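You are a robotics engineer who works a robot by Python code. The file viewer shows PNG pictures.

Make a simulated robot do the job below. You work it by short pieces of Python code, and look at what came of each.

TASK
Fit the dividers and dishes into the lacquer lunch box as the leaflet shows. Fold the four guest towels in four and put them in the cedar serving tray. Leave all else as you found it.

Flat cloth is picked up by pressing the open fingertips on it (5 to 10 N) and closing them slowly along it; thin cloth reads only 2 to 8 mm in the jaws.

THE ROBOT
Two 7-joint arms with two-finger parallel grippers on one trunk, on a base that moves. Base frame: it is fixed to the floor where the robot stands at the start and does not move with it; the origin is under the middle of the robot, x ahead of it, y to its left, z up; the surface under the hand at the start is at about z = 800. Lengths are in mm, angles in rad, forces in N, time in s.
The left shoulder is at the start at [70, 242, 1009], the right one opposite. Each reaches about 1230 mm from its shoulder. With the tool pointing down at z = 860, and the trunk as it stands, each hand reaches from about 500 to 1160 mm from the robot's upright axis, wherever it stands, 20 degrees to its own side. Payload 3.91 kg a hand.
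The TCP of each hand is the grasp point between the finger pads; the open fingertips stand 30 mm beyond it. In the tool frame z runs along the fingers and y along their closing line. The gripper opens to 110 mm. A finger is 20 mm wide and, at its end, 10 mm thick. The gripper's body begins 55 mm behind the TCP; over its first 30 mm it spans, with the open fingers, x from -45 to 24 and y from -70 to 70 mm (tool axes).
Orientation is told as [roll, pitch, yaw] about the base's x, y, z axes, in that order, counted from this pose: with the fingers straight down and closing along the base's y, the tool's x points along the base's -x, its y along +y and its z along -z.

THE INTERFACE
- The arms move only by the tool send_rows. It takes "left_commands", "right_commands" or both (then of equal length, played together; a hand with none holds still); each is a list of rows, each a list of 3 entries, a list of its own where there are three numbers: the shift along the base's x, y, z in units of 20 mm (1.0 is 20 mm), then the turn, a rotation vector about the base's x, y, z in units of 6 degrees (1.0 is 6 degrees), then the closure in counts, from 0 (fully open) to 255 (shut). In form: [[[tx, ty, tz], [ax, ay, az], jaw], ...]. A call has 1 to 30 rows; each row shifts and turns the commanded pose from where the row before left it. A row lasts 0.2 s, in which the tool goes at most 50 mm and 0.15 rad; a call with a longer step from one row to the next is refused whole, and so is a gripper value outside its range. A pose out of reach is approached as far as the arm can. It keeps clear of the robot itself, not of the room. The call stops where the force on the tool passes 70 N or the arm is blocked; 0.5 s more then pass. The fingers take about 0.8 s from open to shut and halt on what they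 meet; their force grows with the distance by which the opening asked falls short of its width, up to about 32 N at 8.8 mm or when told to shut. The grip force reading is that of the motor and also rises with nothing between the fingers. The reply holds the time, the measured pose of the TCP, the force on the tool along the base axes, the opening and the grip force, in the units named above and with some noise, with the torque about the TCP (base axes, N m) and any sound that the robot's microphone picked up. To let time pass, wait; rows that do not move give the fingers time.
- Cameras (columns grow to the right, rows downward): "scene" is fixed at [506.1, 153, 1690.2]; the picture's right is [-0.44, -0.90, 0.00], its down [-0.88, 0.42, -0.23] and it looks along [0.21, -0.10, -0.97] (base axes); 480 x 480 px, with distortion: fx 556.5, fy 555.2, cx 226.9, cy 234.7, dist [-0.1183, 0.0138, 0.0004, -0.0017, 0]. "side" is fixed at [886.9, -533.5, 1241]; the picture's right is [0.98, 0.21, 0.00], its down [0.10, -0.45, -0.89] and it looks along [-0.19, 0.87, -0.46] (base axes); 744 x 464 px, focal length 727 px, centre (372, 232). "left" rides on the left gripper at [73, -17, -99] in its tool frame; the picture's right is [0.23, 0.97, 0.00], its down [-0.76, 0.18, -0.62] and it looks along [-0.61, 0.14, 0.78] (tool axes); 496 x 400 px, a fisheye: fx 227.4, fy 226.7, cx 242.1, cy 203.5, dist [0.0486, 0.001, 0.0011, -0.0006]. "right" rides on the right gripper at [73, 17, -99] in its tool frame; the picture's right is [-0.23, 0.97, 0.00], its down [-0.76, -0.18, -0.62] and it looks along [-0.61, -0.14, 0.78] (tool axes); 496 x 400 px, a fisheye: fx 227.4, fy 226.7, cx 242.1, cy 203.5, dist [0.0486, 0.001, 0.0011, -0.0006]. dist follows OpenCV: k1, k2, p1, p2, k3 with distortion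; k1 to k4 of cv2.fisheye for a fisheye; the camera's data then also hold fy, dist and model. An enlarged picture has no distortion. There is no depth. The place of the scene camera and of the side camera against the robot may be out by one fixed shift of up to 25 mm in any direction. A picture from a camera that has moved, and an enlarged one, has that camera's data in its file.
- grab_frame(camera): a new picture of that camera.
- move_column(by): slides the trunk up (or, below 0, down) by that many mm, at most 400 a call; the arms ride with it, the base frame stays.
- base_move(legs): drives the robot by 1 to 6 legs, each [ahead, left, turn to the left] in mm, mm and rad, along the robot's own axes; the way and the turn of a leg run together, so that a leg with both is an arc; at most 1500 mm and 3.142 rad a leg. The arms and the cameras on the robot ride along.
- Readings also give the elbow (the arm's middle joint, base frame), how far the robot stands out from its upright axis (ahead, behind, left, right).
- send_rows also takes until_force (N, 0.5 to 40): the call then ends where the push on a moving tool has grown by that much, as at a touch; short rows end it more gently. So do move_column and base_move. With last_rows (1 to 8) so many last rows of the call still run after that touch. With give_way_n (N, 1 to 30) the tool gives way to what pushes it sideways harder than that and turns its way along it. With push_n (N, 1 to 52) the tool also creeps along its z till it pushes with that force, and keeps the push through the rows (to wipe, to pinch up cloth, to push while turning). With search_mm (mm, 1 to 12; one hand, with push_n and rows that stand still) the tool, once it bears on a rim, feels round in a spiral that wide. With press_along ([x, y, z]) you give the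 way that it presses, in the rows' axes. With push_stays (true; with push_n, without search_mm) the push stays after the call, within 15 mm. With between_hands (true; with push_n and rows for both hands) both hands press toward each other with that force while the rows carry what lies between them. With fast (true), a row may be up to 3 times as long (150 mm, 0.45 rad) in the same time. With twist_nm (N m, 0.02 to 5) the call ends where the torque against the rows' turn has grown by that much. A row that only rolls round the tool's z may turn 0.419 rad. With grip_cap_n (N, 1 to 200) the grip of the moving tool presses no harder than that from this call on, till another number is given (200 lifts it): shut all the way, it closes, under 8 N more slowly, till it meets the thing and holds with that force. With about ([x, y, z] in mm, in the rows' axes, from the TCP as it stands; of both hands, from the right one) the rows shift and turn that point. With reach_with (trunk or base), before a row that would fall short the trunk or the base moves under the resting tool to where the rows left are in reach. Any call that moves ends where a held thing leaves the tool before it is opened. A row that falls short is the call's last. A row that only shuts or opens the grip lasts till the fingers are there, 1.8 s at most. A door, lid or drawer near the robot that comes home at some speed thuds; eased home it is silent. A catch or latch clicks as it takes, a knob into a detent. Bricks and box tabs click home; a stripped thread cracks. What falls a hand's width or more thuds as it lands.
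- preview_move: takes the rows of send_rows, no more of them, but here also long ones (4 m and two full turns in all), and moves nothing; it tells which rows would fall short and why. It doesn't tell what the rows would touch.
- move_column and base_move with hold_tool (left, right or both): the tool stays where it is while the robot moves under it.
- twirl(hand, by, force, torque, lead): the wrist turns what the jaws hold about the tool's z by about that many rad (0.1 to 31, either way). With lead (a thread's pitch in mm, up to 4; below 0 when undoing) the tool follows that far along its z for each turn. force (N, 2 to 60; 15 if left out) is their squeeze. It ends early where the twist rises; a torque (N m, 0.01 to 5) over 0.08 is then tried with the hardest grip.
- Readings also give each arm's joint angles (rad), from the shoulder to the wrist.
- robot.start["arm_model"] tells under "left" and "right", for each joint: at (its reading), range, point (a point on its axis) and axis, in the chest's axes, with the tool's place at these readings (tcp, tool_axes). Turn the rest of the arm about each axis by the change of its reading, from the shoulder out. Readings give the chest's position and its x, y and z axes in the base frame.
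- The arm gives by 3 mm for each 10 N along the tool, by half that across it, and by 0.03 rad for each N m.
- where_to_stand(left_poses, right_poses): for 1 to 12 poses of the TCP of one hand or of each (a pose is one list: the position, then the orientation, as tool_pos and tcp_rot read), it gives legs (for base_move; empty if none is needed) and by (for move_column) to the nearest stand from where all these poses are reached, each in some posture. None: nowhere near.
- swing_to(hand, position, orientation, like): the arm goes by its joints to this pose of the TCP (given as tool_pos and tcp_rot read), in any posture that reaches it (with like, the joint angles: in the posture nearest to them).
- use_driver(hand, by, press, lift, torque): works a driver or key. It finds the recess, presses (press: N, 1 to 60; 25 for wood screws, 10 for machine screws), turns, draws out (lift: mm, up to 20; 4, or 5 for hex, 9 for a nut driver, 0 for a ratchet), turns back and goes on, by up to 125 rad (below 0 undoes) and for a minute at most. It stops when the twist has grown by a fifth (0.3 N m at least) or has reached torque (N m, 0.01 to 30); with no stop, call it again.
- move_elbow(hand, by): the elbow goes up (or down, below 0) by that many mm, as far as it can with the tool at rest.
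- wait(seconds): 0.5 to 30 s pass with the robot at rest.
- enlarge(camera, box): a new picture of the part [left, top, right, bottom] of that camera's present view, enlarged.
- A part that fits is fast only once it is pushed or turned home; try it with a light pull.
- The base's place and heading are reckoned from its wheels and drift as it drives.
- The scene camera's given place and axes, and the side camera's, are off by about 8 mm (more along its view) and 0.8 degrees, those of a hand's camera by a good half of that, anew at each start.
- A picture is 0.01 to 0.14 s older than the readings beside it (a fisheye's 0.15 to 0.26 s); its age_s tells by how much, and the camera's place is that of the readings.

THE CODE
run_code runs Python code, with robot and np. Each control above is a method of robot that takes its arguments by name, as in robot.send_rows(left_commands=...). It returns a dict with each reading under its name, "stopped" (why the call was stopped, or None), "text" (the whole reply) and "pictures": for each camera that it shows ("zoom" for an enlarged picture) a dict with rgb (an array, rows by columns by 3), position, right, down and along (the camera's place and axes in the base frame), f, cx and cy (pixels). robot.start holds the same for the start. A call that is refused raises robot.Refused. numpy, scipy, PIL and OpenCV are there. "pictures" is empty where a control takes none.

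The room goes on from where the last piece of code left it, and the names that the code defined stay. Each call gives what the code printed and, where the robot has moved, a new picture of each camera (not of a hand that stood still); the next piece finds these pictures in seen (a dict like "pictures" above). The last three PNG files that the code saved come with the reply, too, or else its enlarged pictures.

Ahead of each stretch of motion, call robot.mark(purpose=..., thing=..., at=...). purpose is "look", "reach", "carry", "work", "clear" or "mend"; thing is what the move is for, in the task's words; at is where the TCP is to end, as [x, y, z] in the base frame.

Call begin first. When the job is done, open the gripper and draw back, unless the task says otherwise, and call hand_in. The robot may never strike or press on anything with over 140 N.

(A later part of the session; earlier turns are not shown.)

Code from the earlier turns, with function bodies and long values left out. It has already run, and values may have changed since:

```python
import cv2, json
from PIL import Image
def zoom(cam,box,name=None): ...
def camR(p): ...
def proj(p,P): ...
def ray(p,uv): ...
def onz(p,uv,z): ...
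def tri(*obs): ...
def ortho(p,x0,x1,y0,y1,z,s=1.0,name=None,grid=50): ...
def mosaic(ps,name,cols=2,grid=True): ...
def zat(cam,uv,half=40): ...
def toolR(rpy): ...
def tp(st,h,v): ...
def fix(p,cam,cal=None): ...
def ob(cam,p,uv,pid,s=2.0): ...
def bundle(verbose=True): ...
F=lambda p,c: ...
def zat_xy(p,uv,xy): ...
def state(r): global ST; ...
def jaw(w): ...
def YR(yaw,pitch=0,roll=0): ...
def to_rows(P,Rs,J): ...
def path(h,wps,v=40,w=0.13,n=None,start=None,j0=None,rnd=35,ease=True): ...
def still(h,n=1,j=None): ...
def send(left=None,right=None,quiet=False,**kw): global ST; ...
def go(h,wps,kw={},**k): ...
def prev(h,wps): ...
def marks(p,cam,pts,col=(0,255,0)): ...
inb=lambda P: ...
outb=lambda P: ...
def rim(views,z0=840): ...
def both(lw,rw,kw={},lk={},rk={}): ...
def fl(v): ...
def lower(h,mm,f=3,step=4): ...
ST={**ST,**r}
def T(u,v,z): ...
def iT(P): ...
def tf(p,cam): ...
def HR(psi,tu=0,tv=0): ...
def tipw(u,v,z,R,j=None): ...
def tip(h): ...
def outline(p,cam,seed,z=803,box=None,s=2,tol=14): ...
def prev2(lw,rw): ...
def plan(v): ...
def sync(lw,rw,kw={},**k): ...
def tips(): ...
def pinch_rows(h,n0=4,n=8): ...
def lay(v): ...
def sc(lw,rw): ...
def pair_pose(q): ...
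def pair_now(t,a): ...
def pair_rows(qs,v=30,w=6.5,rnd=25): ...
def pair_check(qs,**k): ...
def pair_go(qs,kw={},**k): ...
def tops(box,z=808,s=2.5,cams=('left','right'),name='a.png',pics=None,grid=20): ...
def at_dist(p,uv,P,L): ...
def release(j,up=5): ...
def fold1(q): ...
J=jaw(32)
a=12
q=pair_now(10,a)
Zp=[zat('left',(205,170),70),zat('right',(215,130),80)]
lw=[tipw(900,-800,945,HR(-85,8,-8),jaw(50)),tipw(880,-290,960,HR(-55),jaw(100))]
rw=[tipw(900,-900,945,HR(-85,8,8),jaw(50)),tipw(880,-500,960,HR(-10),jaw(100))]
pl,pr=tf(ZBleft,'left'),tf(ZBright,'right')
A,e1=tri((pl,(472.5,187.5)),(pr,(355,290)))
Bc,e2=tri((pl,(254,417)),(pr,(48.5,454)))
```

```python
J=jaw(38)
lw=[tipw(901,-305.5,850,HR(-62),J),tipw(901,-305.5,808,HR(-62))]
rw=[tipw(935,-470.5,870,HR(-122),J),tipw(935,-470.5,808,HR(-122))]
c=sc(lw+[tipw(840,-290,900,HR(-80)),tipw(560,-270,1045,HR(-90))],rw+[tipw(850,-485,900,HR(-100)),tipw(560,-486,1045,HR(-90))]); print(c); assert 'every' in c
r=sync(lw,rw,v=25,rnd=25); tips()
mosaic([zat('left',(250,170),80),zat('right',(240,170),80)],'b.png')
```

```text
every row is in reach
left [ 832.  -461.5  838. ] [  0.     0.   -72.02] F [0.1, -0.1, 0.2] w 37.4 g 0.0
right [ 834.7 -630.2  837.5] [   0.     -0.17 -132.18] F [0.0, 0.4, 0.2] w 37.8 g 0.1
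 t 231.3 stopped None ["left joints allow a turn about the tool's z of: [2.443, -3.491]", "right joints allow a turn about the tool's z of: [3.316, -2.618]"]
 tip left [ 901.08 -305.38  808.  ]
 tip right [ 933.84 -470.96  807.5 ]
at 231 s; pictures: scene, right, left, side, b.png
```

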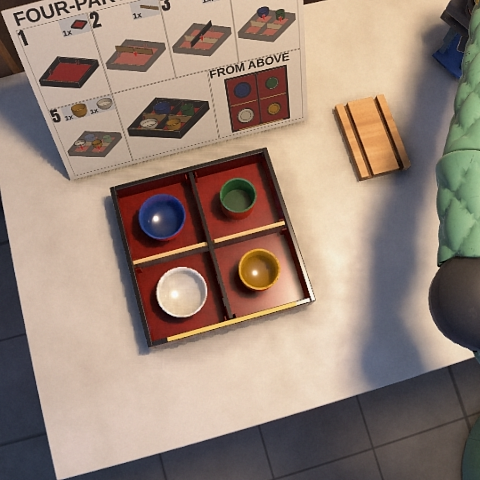

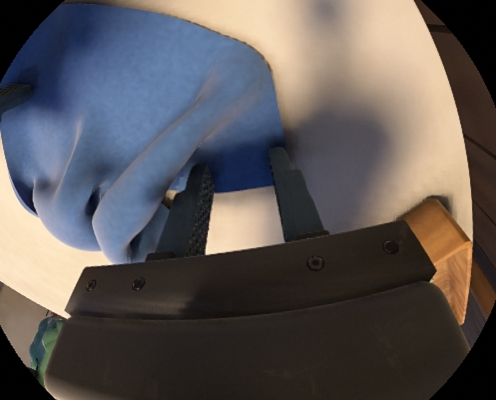

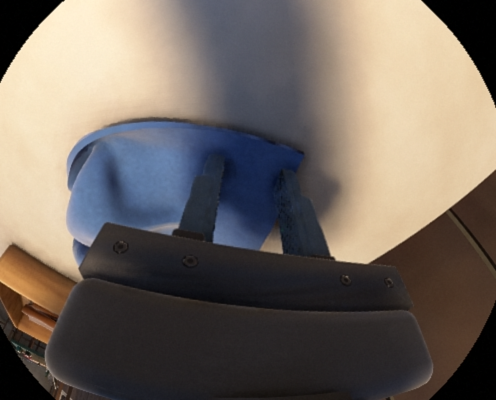

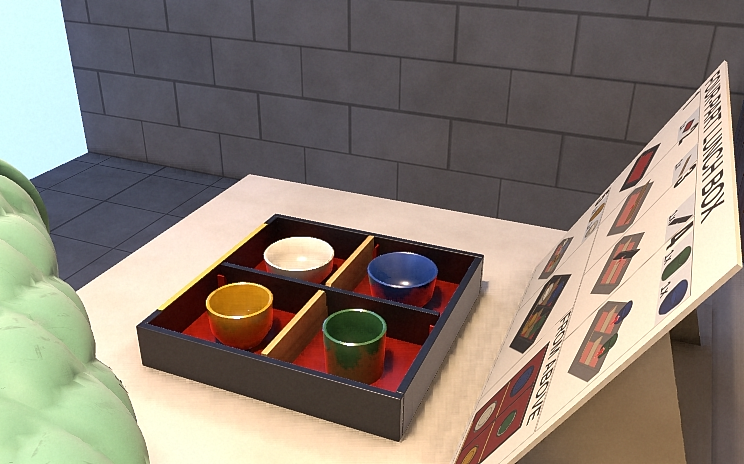

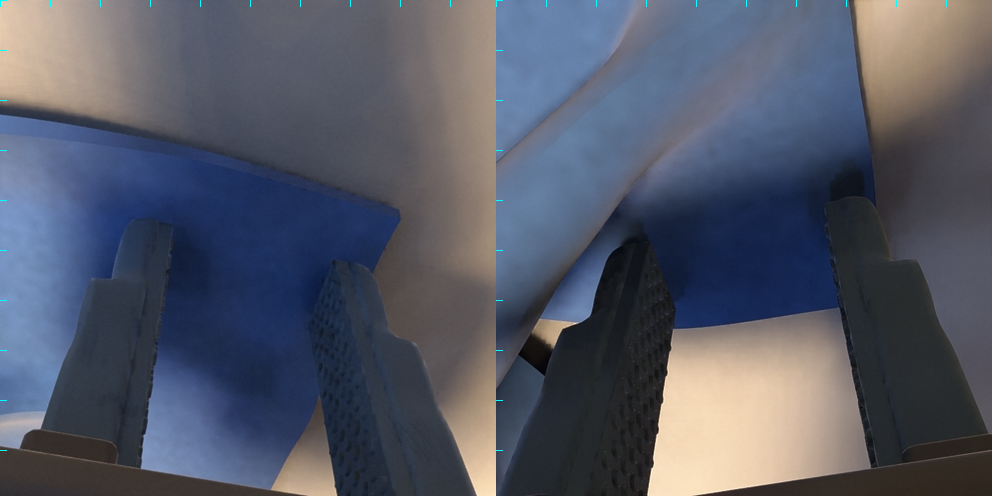

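```python
robot.mark(purpose='work',thing='blue guest towel',at=fl(T(901,-305.5,834)))
r=send(left=pinch_rows('left',3,6),right=pinch_rows('right',3,6),push_n=7); tips()
mosaic([zat('left',(250,160),60),zat('right',(240,170),60)],'b.png')
```

```text
left [ 831.9 -461.6  833.2] [  0.11   0.   -71.91] F [-0.1, 0.0, 6.7] w 7.2 g 4.7
right [ 835.2 -630.2  834.1] [   0.11   -0.17 -132.12] F [0.2, -0.5, 7.4] w 7.6 g 4.0
 t 238.6 stopped None ["left joints allow a turn about the tool's z of: [2.443, -3.491]", "right joints allow a turn about the tool's z of: [3.316, -2.618]"]
 tip left [ 901.05 -305.47  803.2 ]
 tip right [ 934.38 -470.9   804.1 ]
at 239 s; pictures: scene, right, left, side, b.png
```

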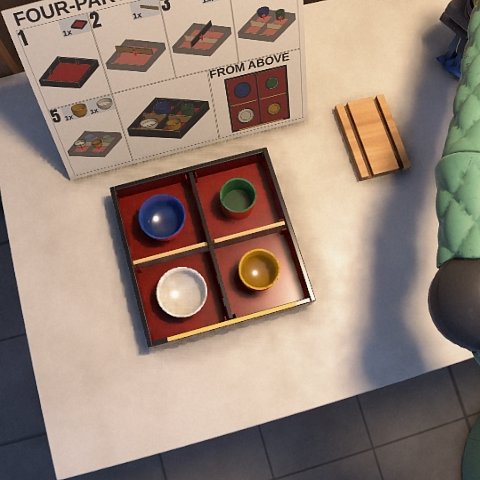

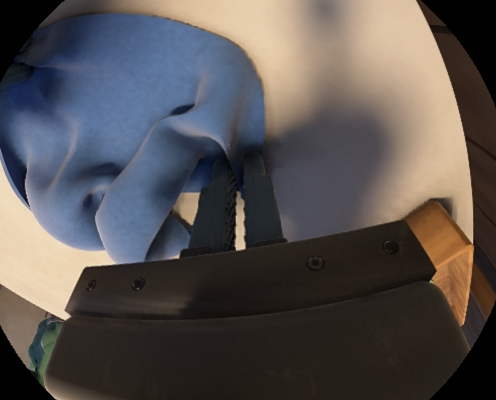

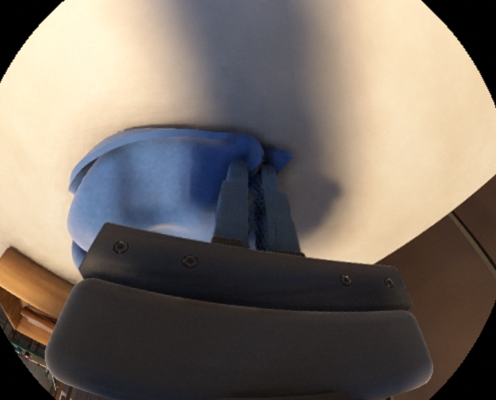

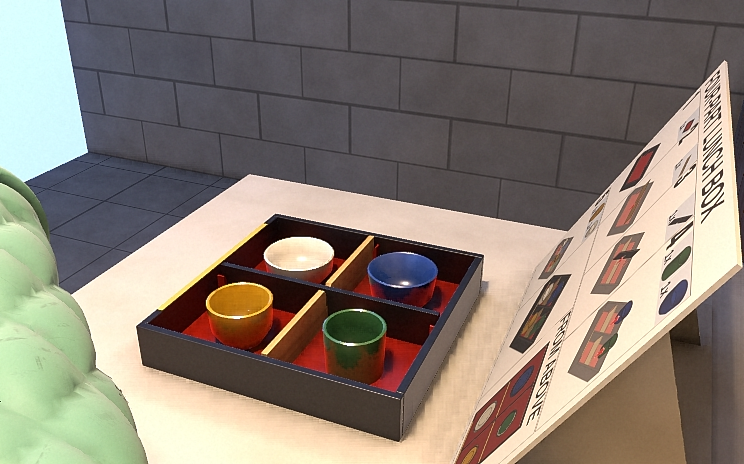

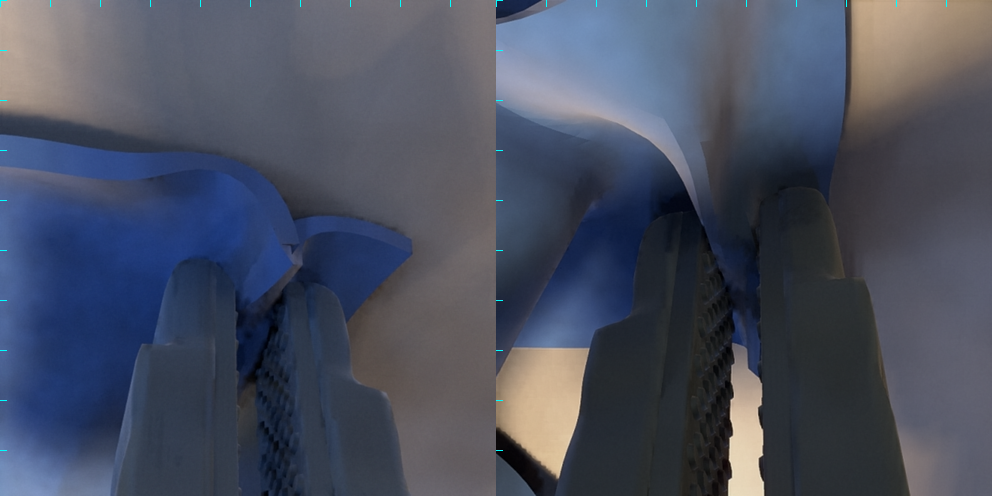

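```python
tl,tr=tip('left'),tip('right')
lw=[tipw(tl[0],tl[1],830,HR(-64)),tipw(880,-288,890,HR(-78)),tipw(760,-277,1010,HR(-90)),tipw(600,-277,1055,HR(-90))]
rw=[tipw(tr[0],tr[1],830,HR(-120)),tipw(900,-478,890,HR(-104)),tipw(760,-485,1010,HR(-90)),tipw(600,-487,1055,HR(-90))]
robot.mark(purpose='work',thing='blue guest towel',at=fl(T(600,-277,1085)))
r=sync(lw,rw,v=22,w=0.09,rnd=30); tips()
mosaic([zat('left',(250,120),90),zat('right',(240,110),100)],'b.png')
```

```text
left [ 540.9 -379.8 1081.3] [  -0.11    0.   -100.21] F [-0.2, -1.4, -0.1] w 4.0 g 31.6
right [ 503.4 -586.2 1081.3] [   0.     -0.11 -100.5 ] F [0.0, 2.0, -0.4] w 4.3 g 31.8
 t 243.5 stopped None ["left joints allow a turn about the tool's z of: [2.443, -3.665]", "right joints allow a turn about the tool's z of: [3.84, -2.793]"]
 tip left [ 600.01 -277.02 1051.3 ]
 tip right [ 600.06 -486.86 1051.3 ]
at 245 s; pictures: scene, right, left, side, b.png
```

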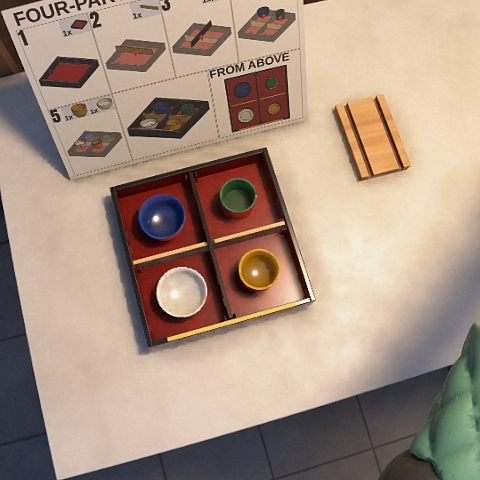

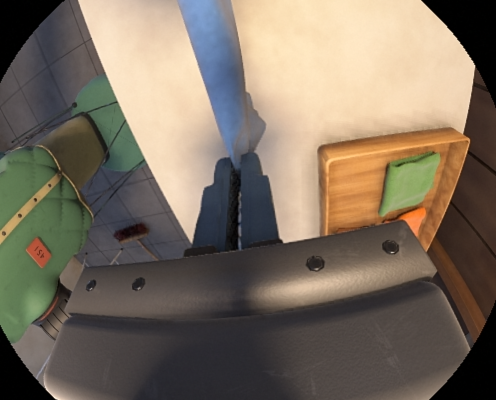

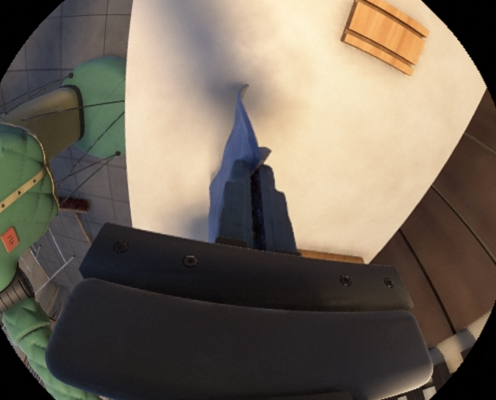

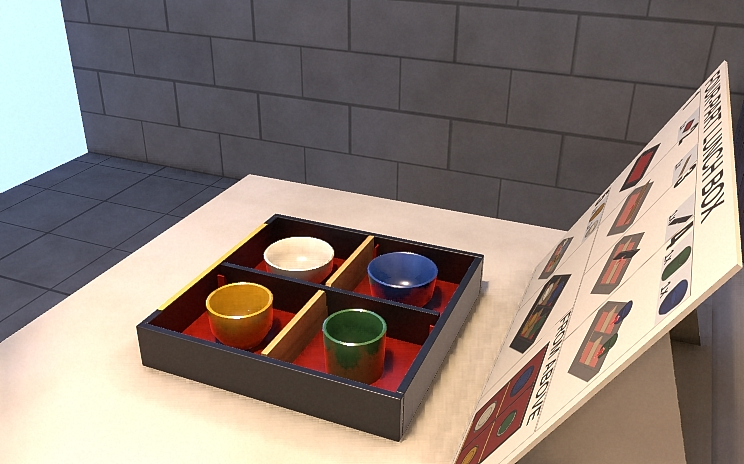

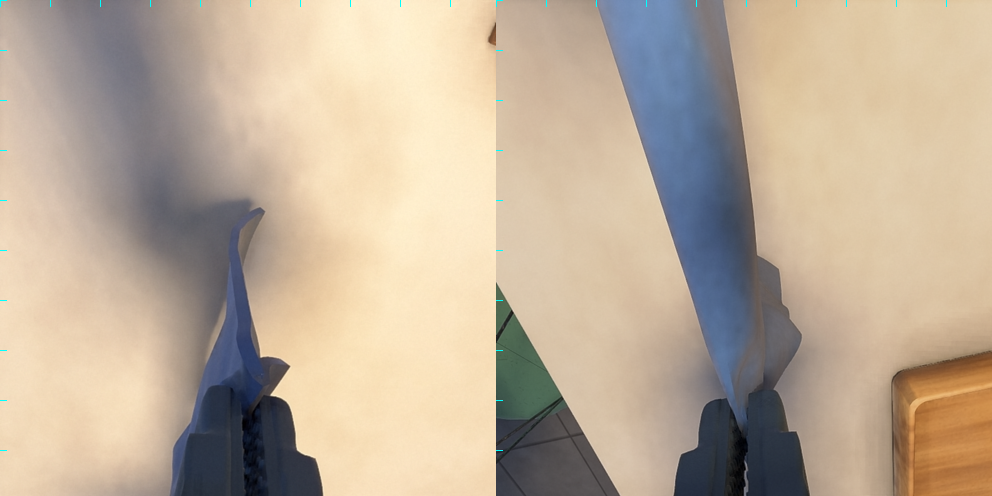

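```python
q=pair_now(0,0); d=q[4]-1; cv=q[1]
qs=[q,[606,cv,1018,-90,d,0,0,255],[790,cv,845,-90,d,0,-8,255],[828,cv,828,-90,d,0,-4,255]]
c=pair_check(qs,v=24); print(c); assert 'every' in c[1]
robot.mark(purpose='work',thing='blue guest towel',at=fl(pair_pose([824,cv,806,-90,d,0,0])['left'][0]))
r=pair_go(qs,v=22,rnd=25)
tops((540,900,-560,-210),z=804,s=2.2)
mosaic([zat('left',(250,150),60),zat('right',(240,150),70)],'b.png')
```

```text
(15, 'every row is in reach')
left [ 766.6 -421.   858.5] [  -4.01    0.   -100.32] F [-0.1, -1.1, 0.1] w 4.0 g 31.6
right [ 729.7 -626.7  858.6] [  -4.01    0.11 -100.1 ] F [-0.4, 1.5, -0.4] w 4.3 g 32.9
 t 251.1 stopped None ["left joints allow a turn about the tool's z of: [1.92, -4.014]", "right joints allow a turn about the tool's z of: [3.84, -2.443]"]
 tip left [ 827.4  -277.22  828.57]
 tip right [ 827.85 -486.15  828.67]
at 251 s; pictures: scene, right, left, side, a.png, b.png
```

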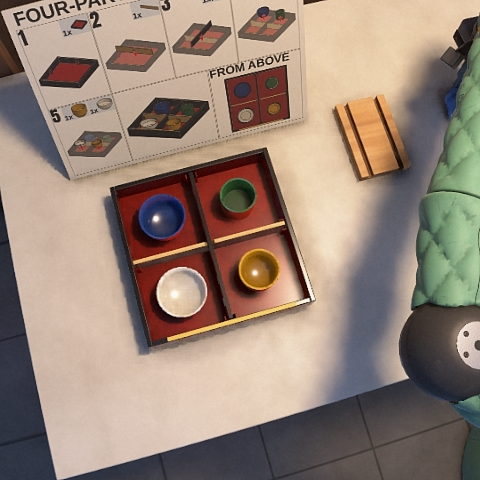

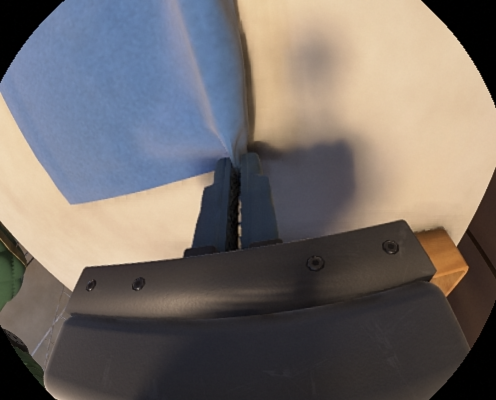

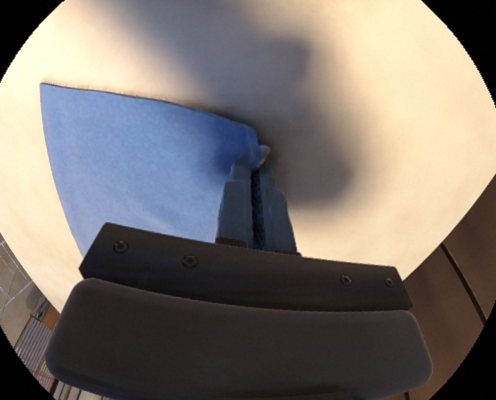

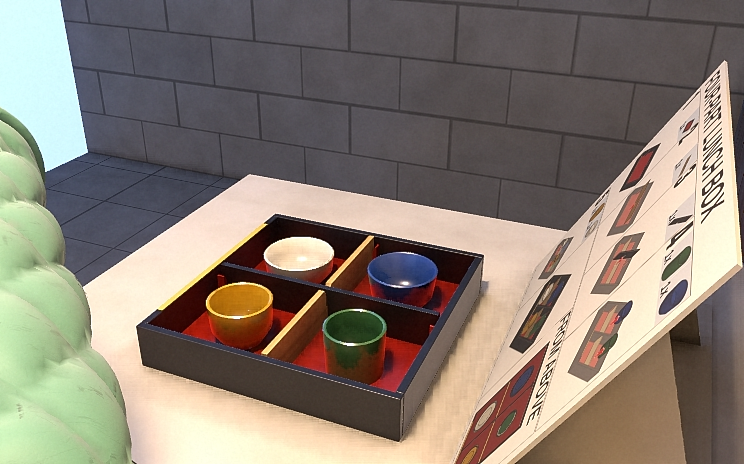

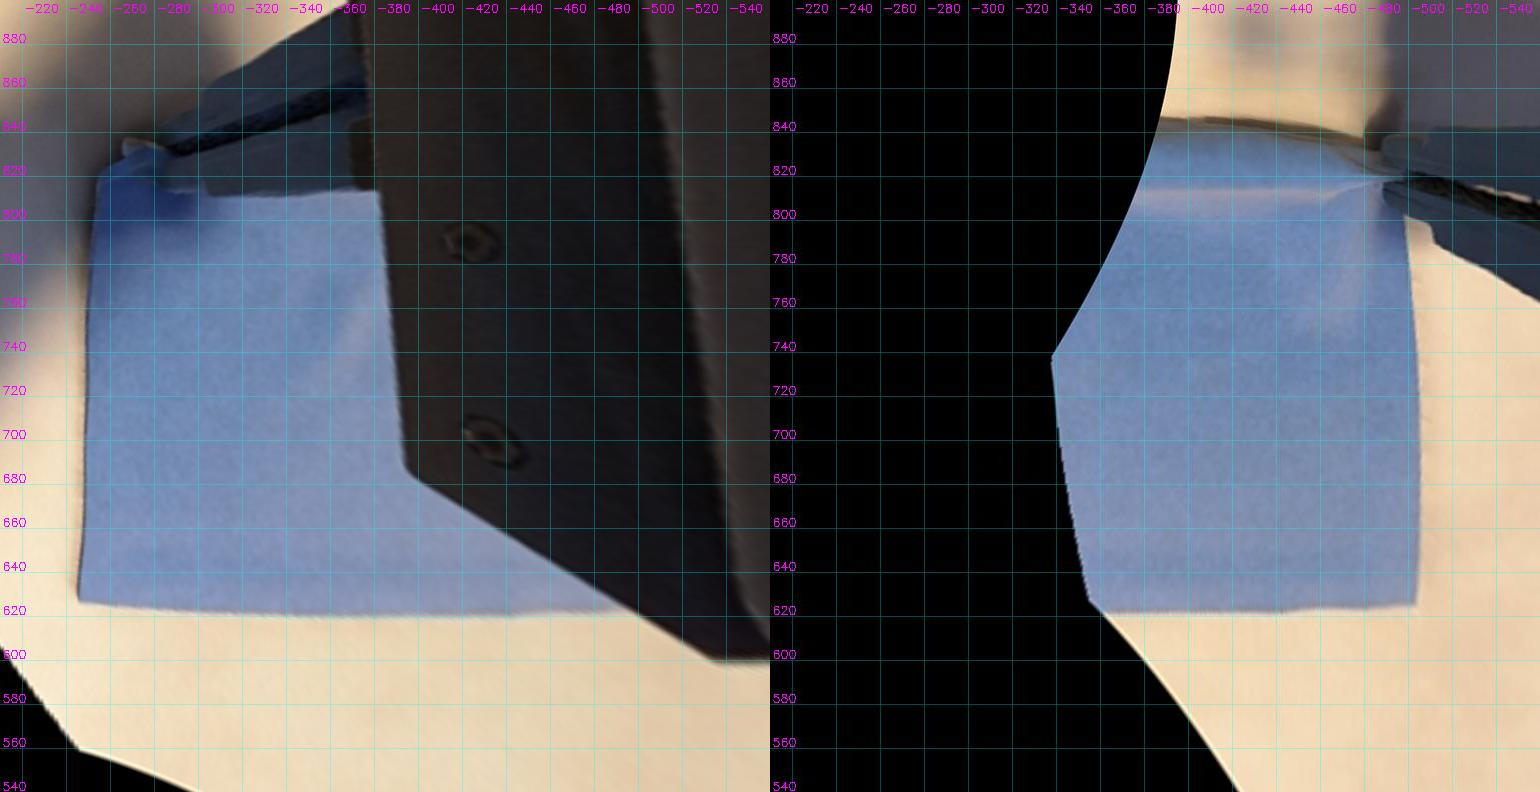

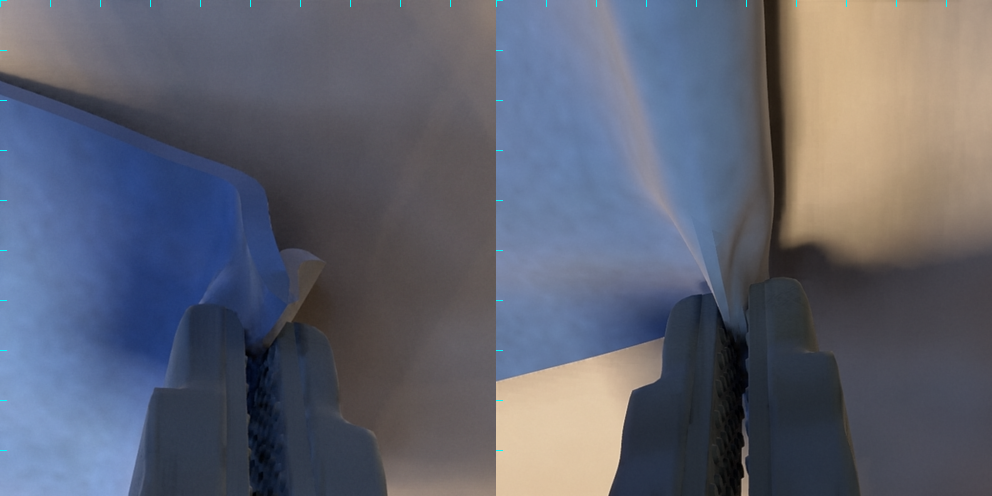

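```python
q=pair_now(0,-4); d=q[4]
r=pair_go([q,[830,cv,814,-90,d-1,0,10,255]],v=10,w=4)
robot.mark(purpose='clear',thing='blue guest towel',at=fl(pair_pose([760,cv,880,-90,d,0,0])['left'][0]))
send(left=still('left',1,jaw(56)),right=still('right',1,jaw(56)),quiet=True)
q=pair_now(0,10)
robot.mark(purpose='reach',thing='blue guest towel',at=fl(pair_pose([752,cv,804,-90,d,0,0])['left'][0]))
r=pair_go([q,[824,cv,860,-90,d,0,6,jaw(56)],[756,-376,865,-90,212,0,0,jaw(56)]],v=24)
tops((580,930,-560,-210),z=804,s=2.2)
```

```text
left [ 761.1 -421.1  843.6] [  10.08    0.11 -100.38] F [-0.6, 0.0, 2.6] w 4.0 g 31.7
right [ 724.5 -625.5  843.1] [  10.08    0.11 -100.32] F [0.3, 1.0, 0.3] w 4.3 g 31.9
 t 253.0 stopped None ["left joints allow a turn about the tool's z of: [2.094, -3.84]", "right joints allow a turn about the tool's z of: [3.665, -2.443]"]
 tip left [ 829.36 -278.25  814.06]
 tip right [ 829.87 -485.9   813.56]
left [ 695.4 -400.4  895.1] [   0.4     0.   -100.38] F [0.0, -0.1, 0.0] w 56.2 g 0.0
right [ 657.6 -609.   895.3] [   0.      0.29 -100.38] F [-0.1, 0.3, -0.1] w 56.2 g 0.1
 t 256.4 stopped None ["left joints allow a turn about the tool's z of: [2.094, -3.84]", "right joints allow a turn about the tool's z of: [3.84, -2.618]"]
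 tip left [ 755.97 -269.68  865.1 ]
 tip right [ 755.85 -481.53  865.3 ]
at 256 s; pictures: scene, right, left, side, a.png
```

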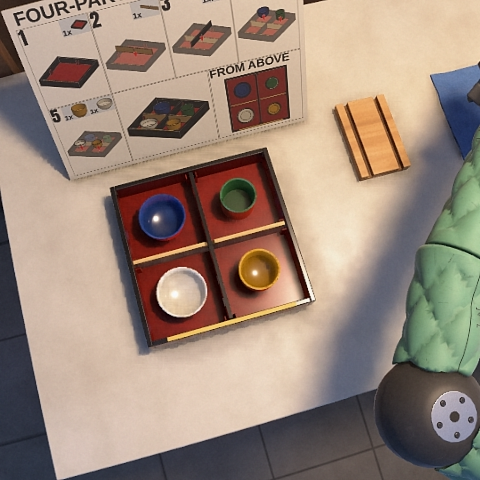

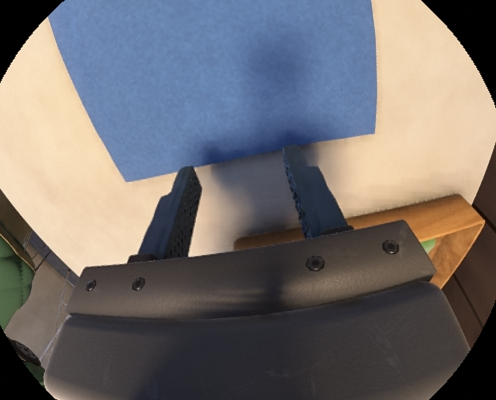

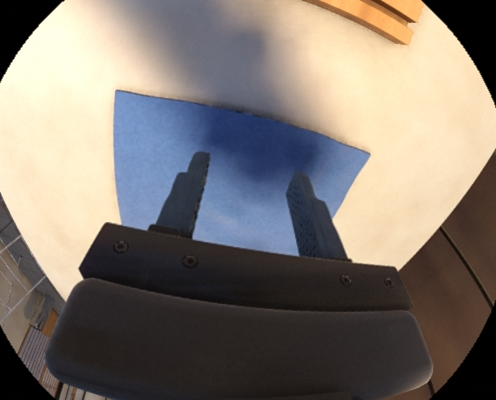

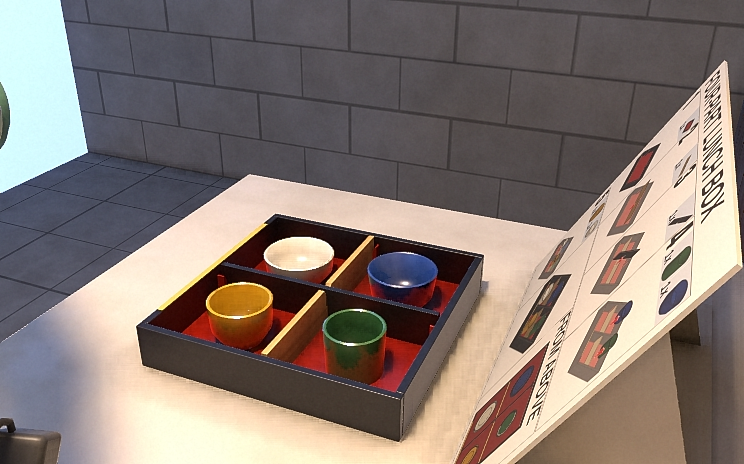

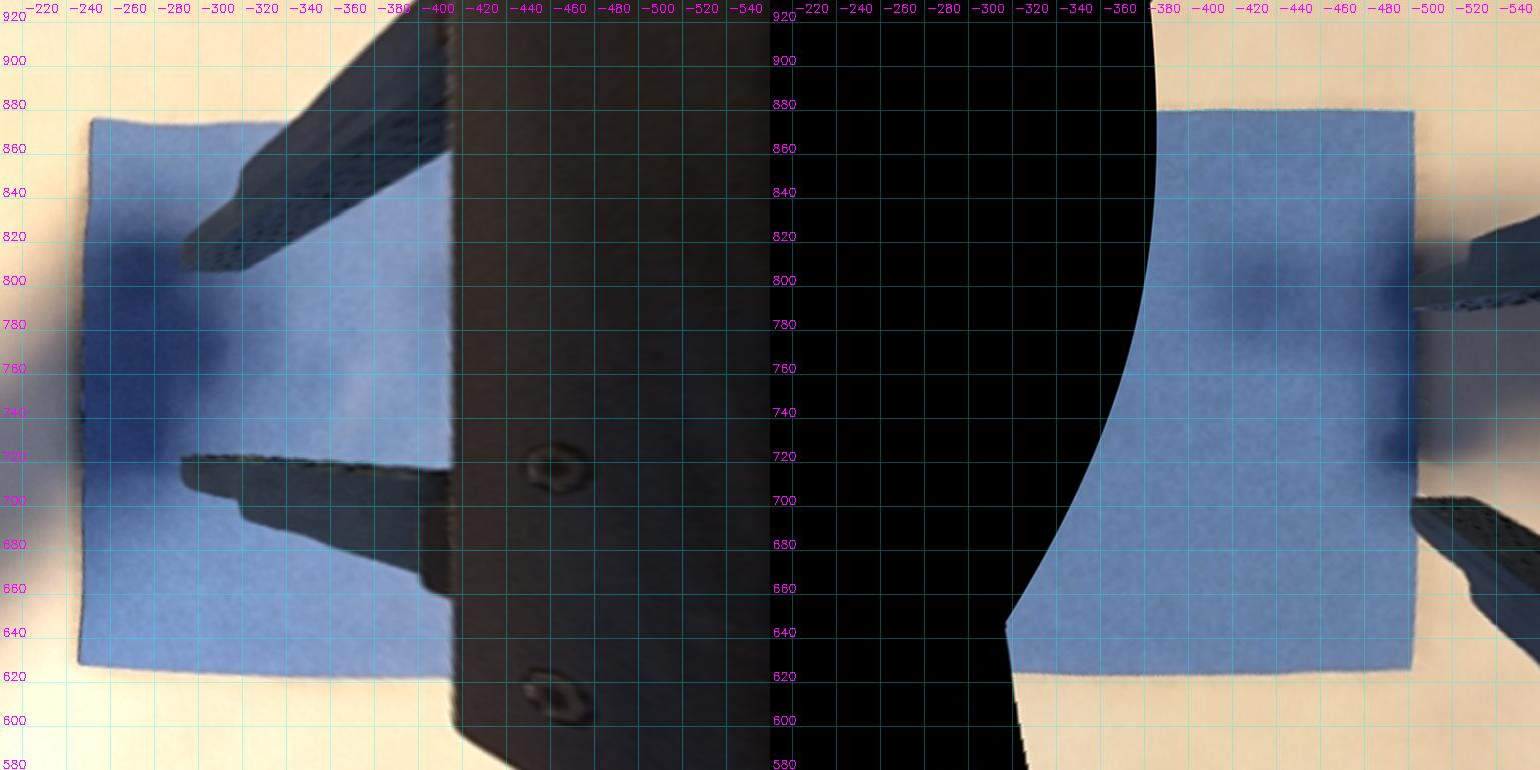

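```python
r=sync([tipw(757,-272,808,HR(-90))],[tipw(757,-479,808,HR(-90))],v=22); tips()
robot.mark(purpose='work',thing='blue guest towel',at=fl(T(757,-272,834)))
r=send(left=pinch_rows('left',3,8),right=pinch_rows('right',3,8),push_n=7); tips()
tops((580,930,-560,-210),z=804,s=2.2)
mosaic([zat('left',(250,150),60),zat('right',(240,170),60)],'b.png')
```

```text
left [ 695.9 -403.2  838.3] [  -0.11    0.11 -100.38] F [-0.1, 0.1, 0.0] w 56.2 g 0.0
right [ 659.6 -607.1  837.4] [  -0.23   -0.17 -100.38] F [-0.3, 0.4, -0.2] w 56.2 g 0.0
 t 257.7 stopped None ["left joints allow a turn about the tool's z of: [2.094, -3.84]", "right joints allow a turn about the tool's z of: [3.665, -2.618]"]
 tip left [ 756.69 -272.29  808.3 ]
 tip right [ 757.36 -479.54  807.4 ]
left [ 695.6 -403.7  832.9] [   0.11    0.11 -100.38] F [0.1, 0.5, 7.0] w 8.6 g 3.8
right [ 659.6 -606.5  834. ] [   0.23    0.11 -100.38] F [0.2, 0.3, 6.2] w 7.9 g 6.2
 t 265.2 stopped None ["left joints allow a turn about the tool's z of: [2.094, -3.84]", "right joints allow a turn about the tool's z of: [3.665, -2.618]"]
 tip left [ 756.61 -272.83  802.9 ]
 tip right [ 757.49 -478.8   804.  ]
at 265 s; pictures: scene, right, left, side, a.png, b.png
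```

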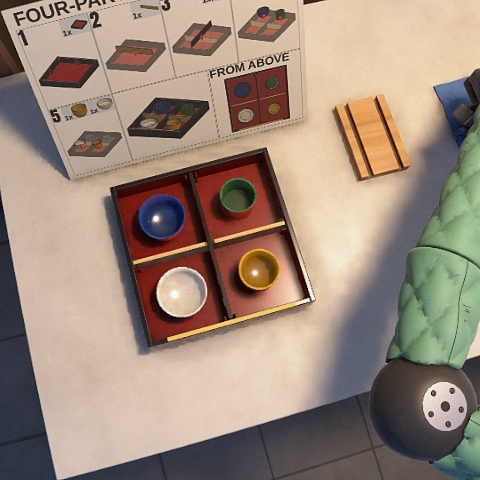

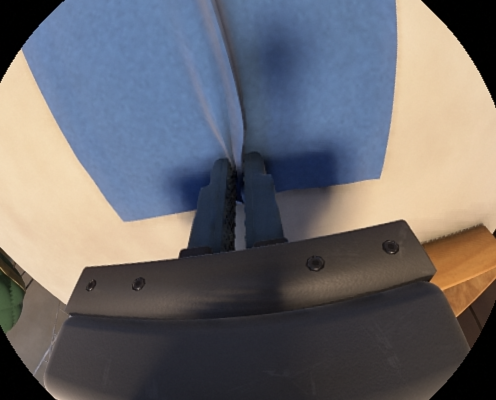

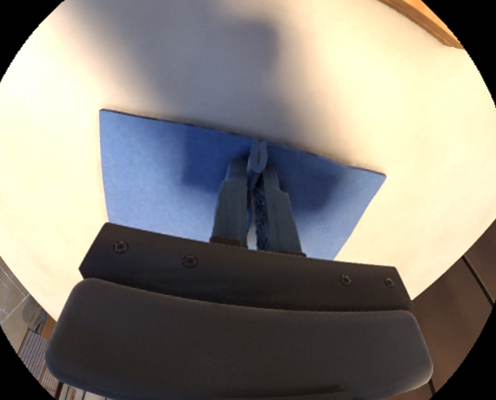

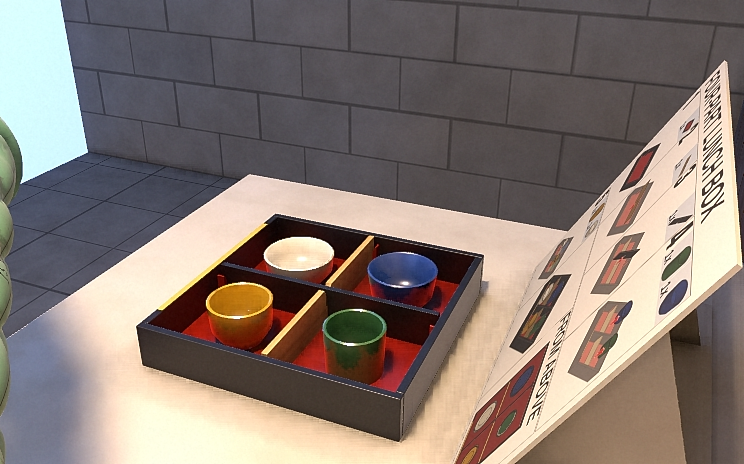

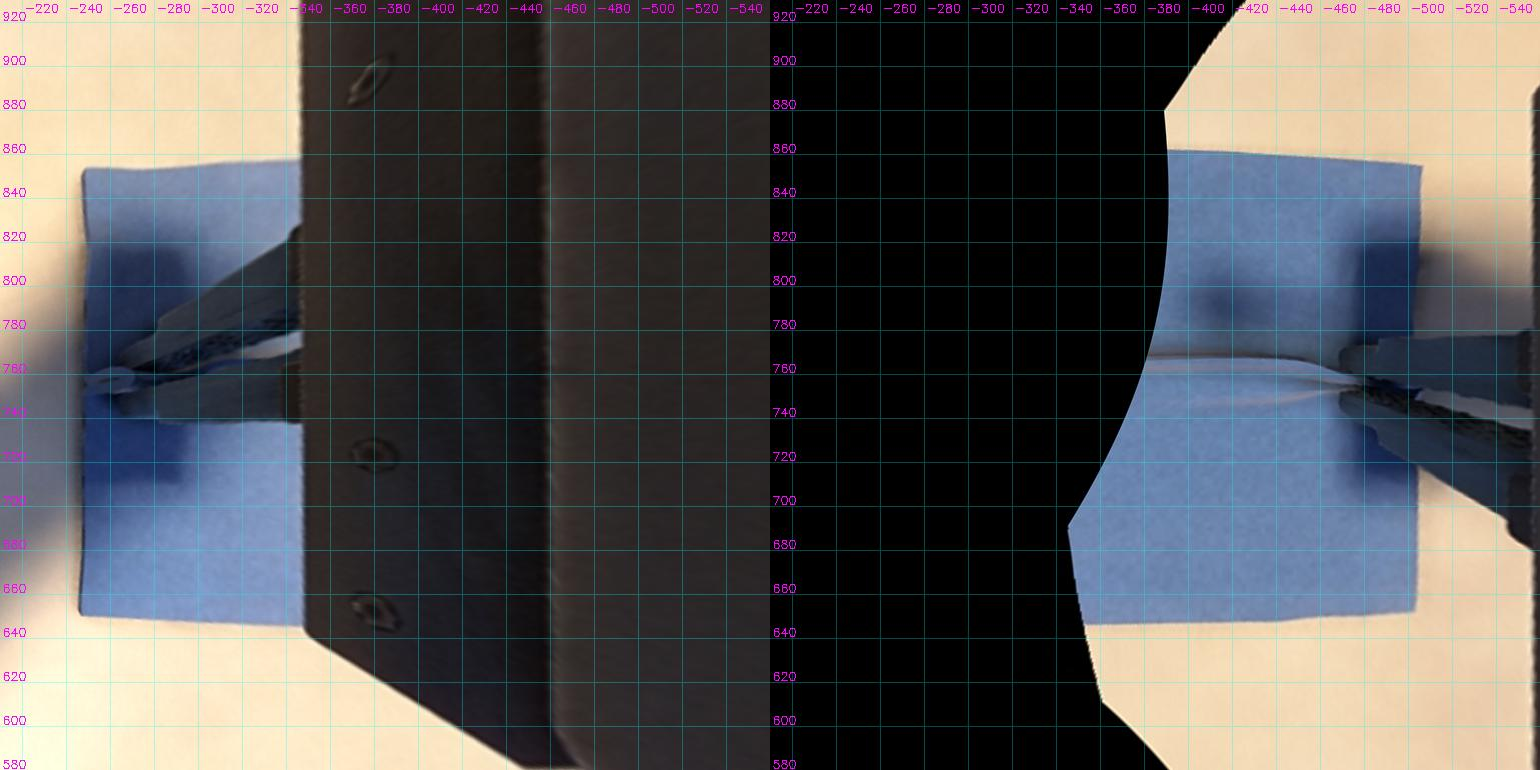

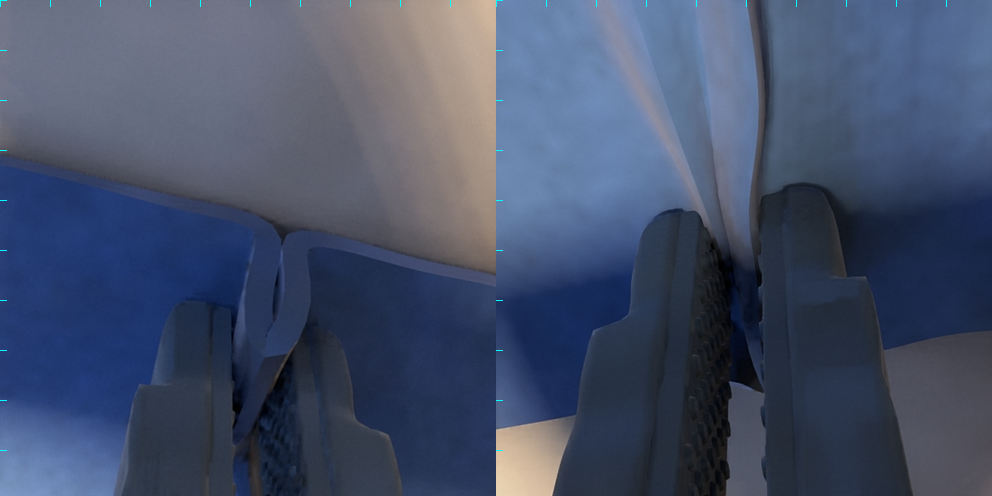

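```python
q=pair_now(0,0); d=q[4]; cv=q[1]
robot.mark(purpose='work',thing='blue guest towel',at=fl(pair_pose([625,cv,813,-90,d,0,22])['left'][0]))
r=pair_go([q,[q[0],cv,835,q[3],d,0,0,255],[q[0],cv,926,-90,d,0,0,255]],v=17,rnd=25)
Zm=[zat('left',(250,130),70),zat('right',(240,130),90)]
assert ST['left_width']>2 and ST['right_width']>2
q=pair_now(0,0)
r=pair_go([q,[742,cv,904,-90,d,0,3,255],[655,cv,826,-90,d,0,20,255],[625,cv,813,-90,d,0,22,255]],v=15,rnd=20)
Zm+=[zat('left',(300,150),70),zat('right',(290,110),90)]
mosaic(Zm,'a.png')
q=pair_now(0,22); tv=-728
qs=[q,[q[0]-22,q[1],865,-90,214,0,20,jaw(36)],[664,cv,890,0,84,10,0,jaw(56)],[664,cv,805,0,84,10,0,255],[650,cv-20,940,-8,84,10,0,255],[620,-560,940,-70,84,10,0,255],[640,tv,932,-90,84,10,-10,255],[725,tv,928,-90,84,10,-20,255],[800,tv,897,-90,84,10,-24,255],[843,tv,826,-90,84,10,-24,255]]
print(pair_check(qs))
```

```text
left [ 696.3 -403.5  953. ] [  -0.11   -0.11 -100.38] F [-0.3, -0.6, -0.2] w 5.0 g 28.4
right [ 659.3 -606.9  952.2] [ -0.4   -0.23 -99.92] F [0.0, 1.1, -0.4] w 7.6 g 5.0
 t 267.5 stopped None ["left joints allow a turn about the tool's z of: [2.094, -3.84]", "right joints allow a turn about the tool's z of: [3.84, -2.618]"]
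 tip left [ 757.14 -272.63  923.  ]
 tip right [ 756.94 -479.43  922.2 ]
left [ 554.6 -377.9  840.5] [ 22.     0.17 -99.98] F [0.0, -0.2, 0.0] w 5.0 g 27.3
right [ 517.7 -580.6  841.5] [  21.89    0.11 -100.38] F [0.4, 1.3, 0.5] w 7.6 g 4.7
 t 272.2 stopped None ["left joints allow a turn about the tool's z of: [2.443, -3.491]", "right joints allow a turn about the tool's z of: [2.793, -3.142]"]
 tip left [ 624.44 -272.56  812.68]
 tip right [ 624.31 -478.7   813.66]
(49, 'every row is in reach')
at 272 s; pictures: scene, right, left, side, a.png
```

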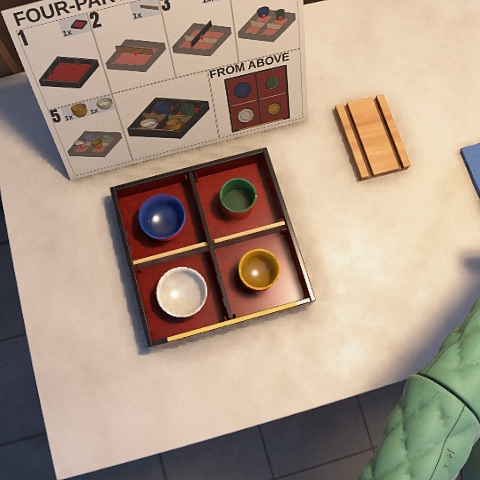

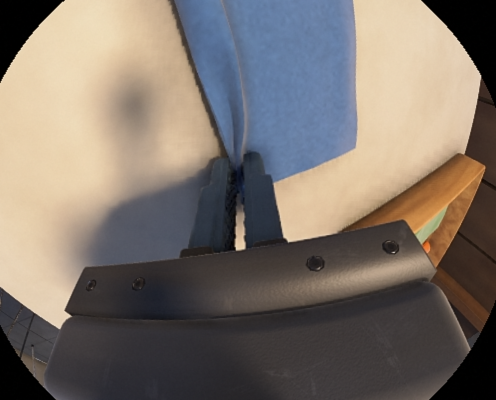

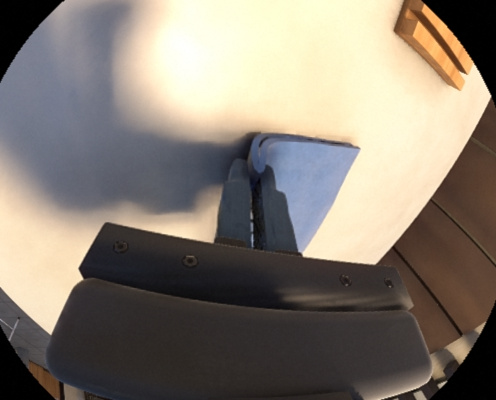

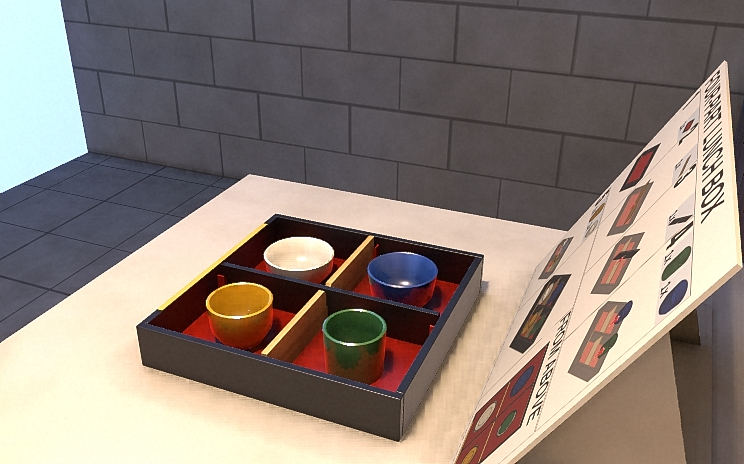

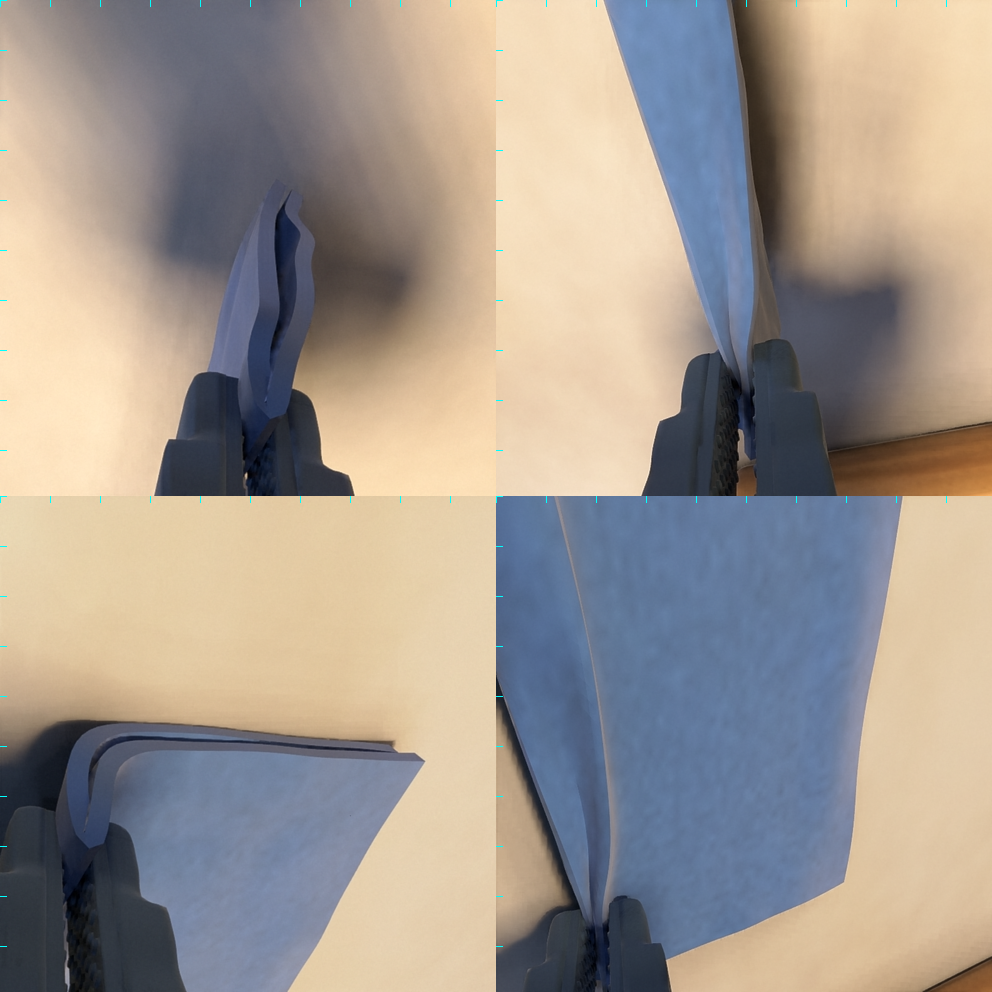

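```python
robot.mark(purpose='clear',thing='blue guest towel',at=fl(pair_pose([600,cv,865,-90,206,0,20])['left'][0]))
send(left=still('left',1,jaw(40)),right=still('right',1,jaw(40)),quiet=True)
q=pair_now(0,22)
qs=[q,[q[0]-24,q[1],865,-90,206,0,20,jaw(40)],[664,-380,880,0,88,10,0,jaw(56)]]
robot.mark(purpose='reach',thing='blue guest towel',at=fl(pair_pose([664,-380,807,0,88,10,0])['left'][0]))
r=pair_go(qs)
tops((560,780,-550,-200),s=3)
mosaic([zat('right',(365,110),45),zat('left',(125,150),50),zat('scene',(445,165),40),zat('right',(120,160),45)],'b.png')
```

```text
left [ 537.4 -483.4  909.5] [  0.11 -10.03 -10.49] F [-0.1, 0.1, -0.1] w 55.8 g 0.1
right [ 634.2 -501.7  909.7] [  0.17  10.03 -10.6 ] F [-0.5, 0.0, -0.5] w 56.5 g 0.1
 t 277.2 stopped None ["left joints allow a turn about the tool's z of: [4.014, -1.745]", "right joints allow a turn about the tool's z of: [5.411, -1.047]"]
 tip left [ 620.36 -379.54  879.96]
 tip right [ 708.43 -380.17  880.16]
at 277 s; pictures: scene, right, left, side, a.png, b.png
```

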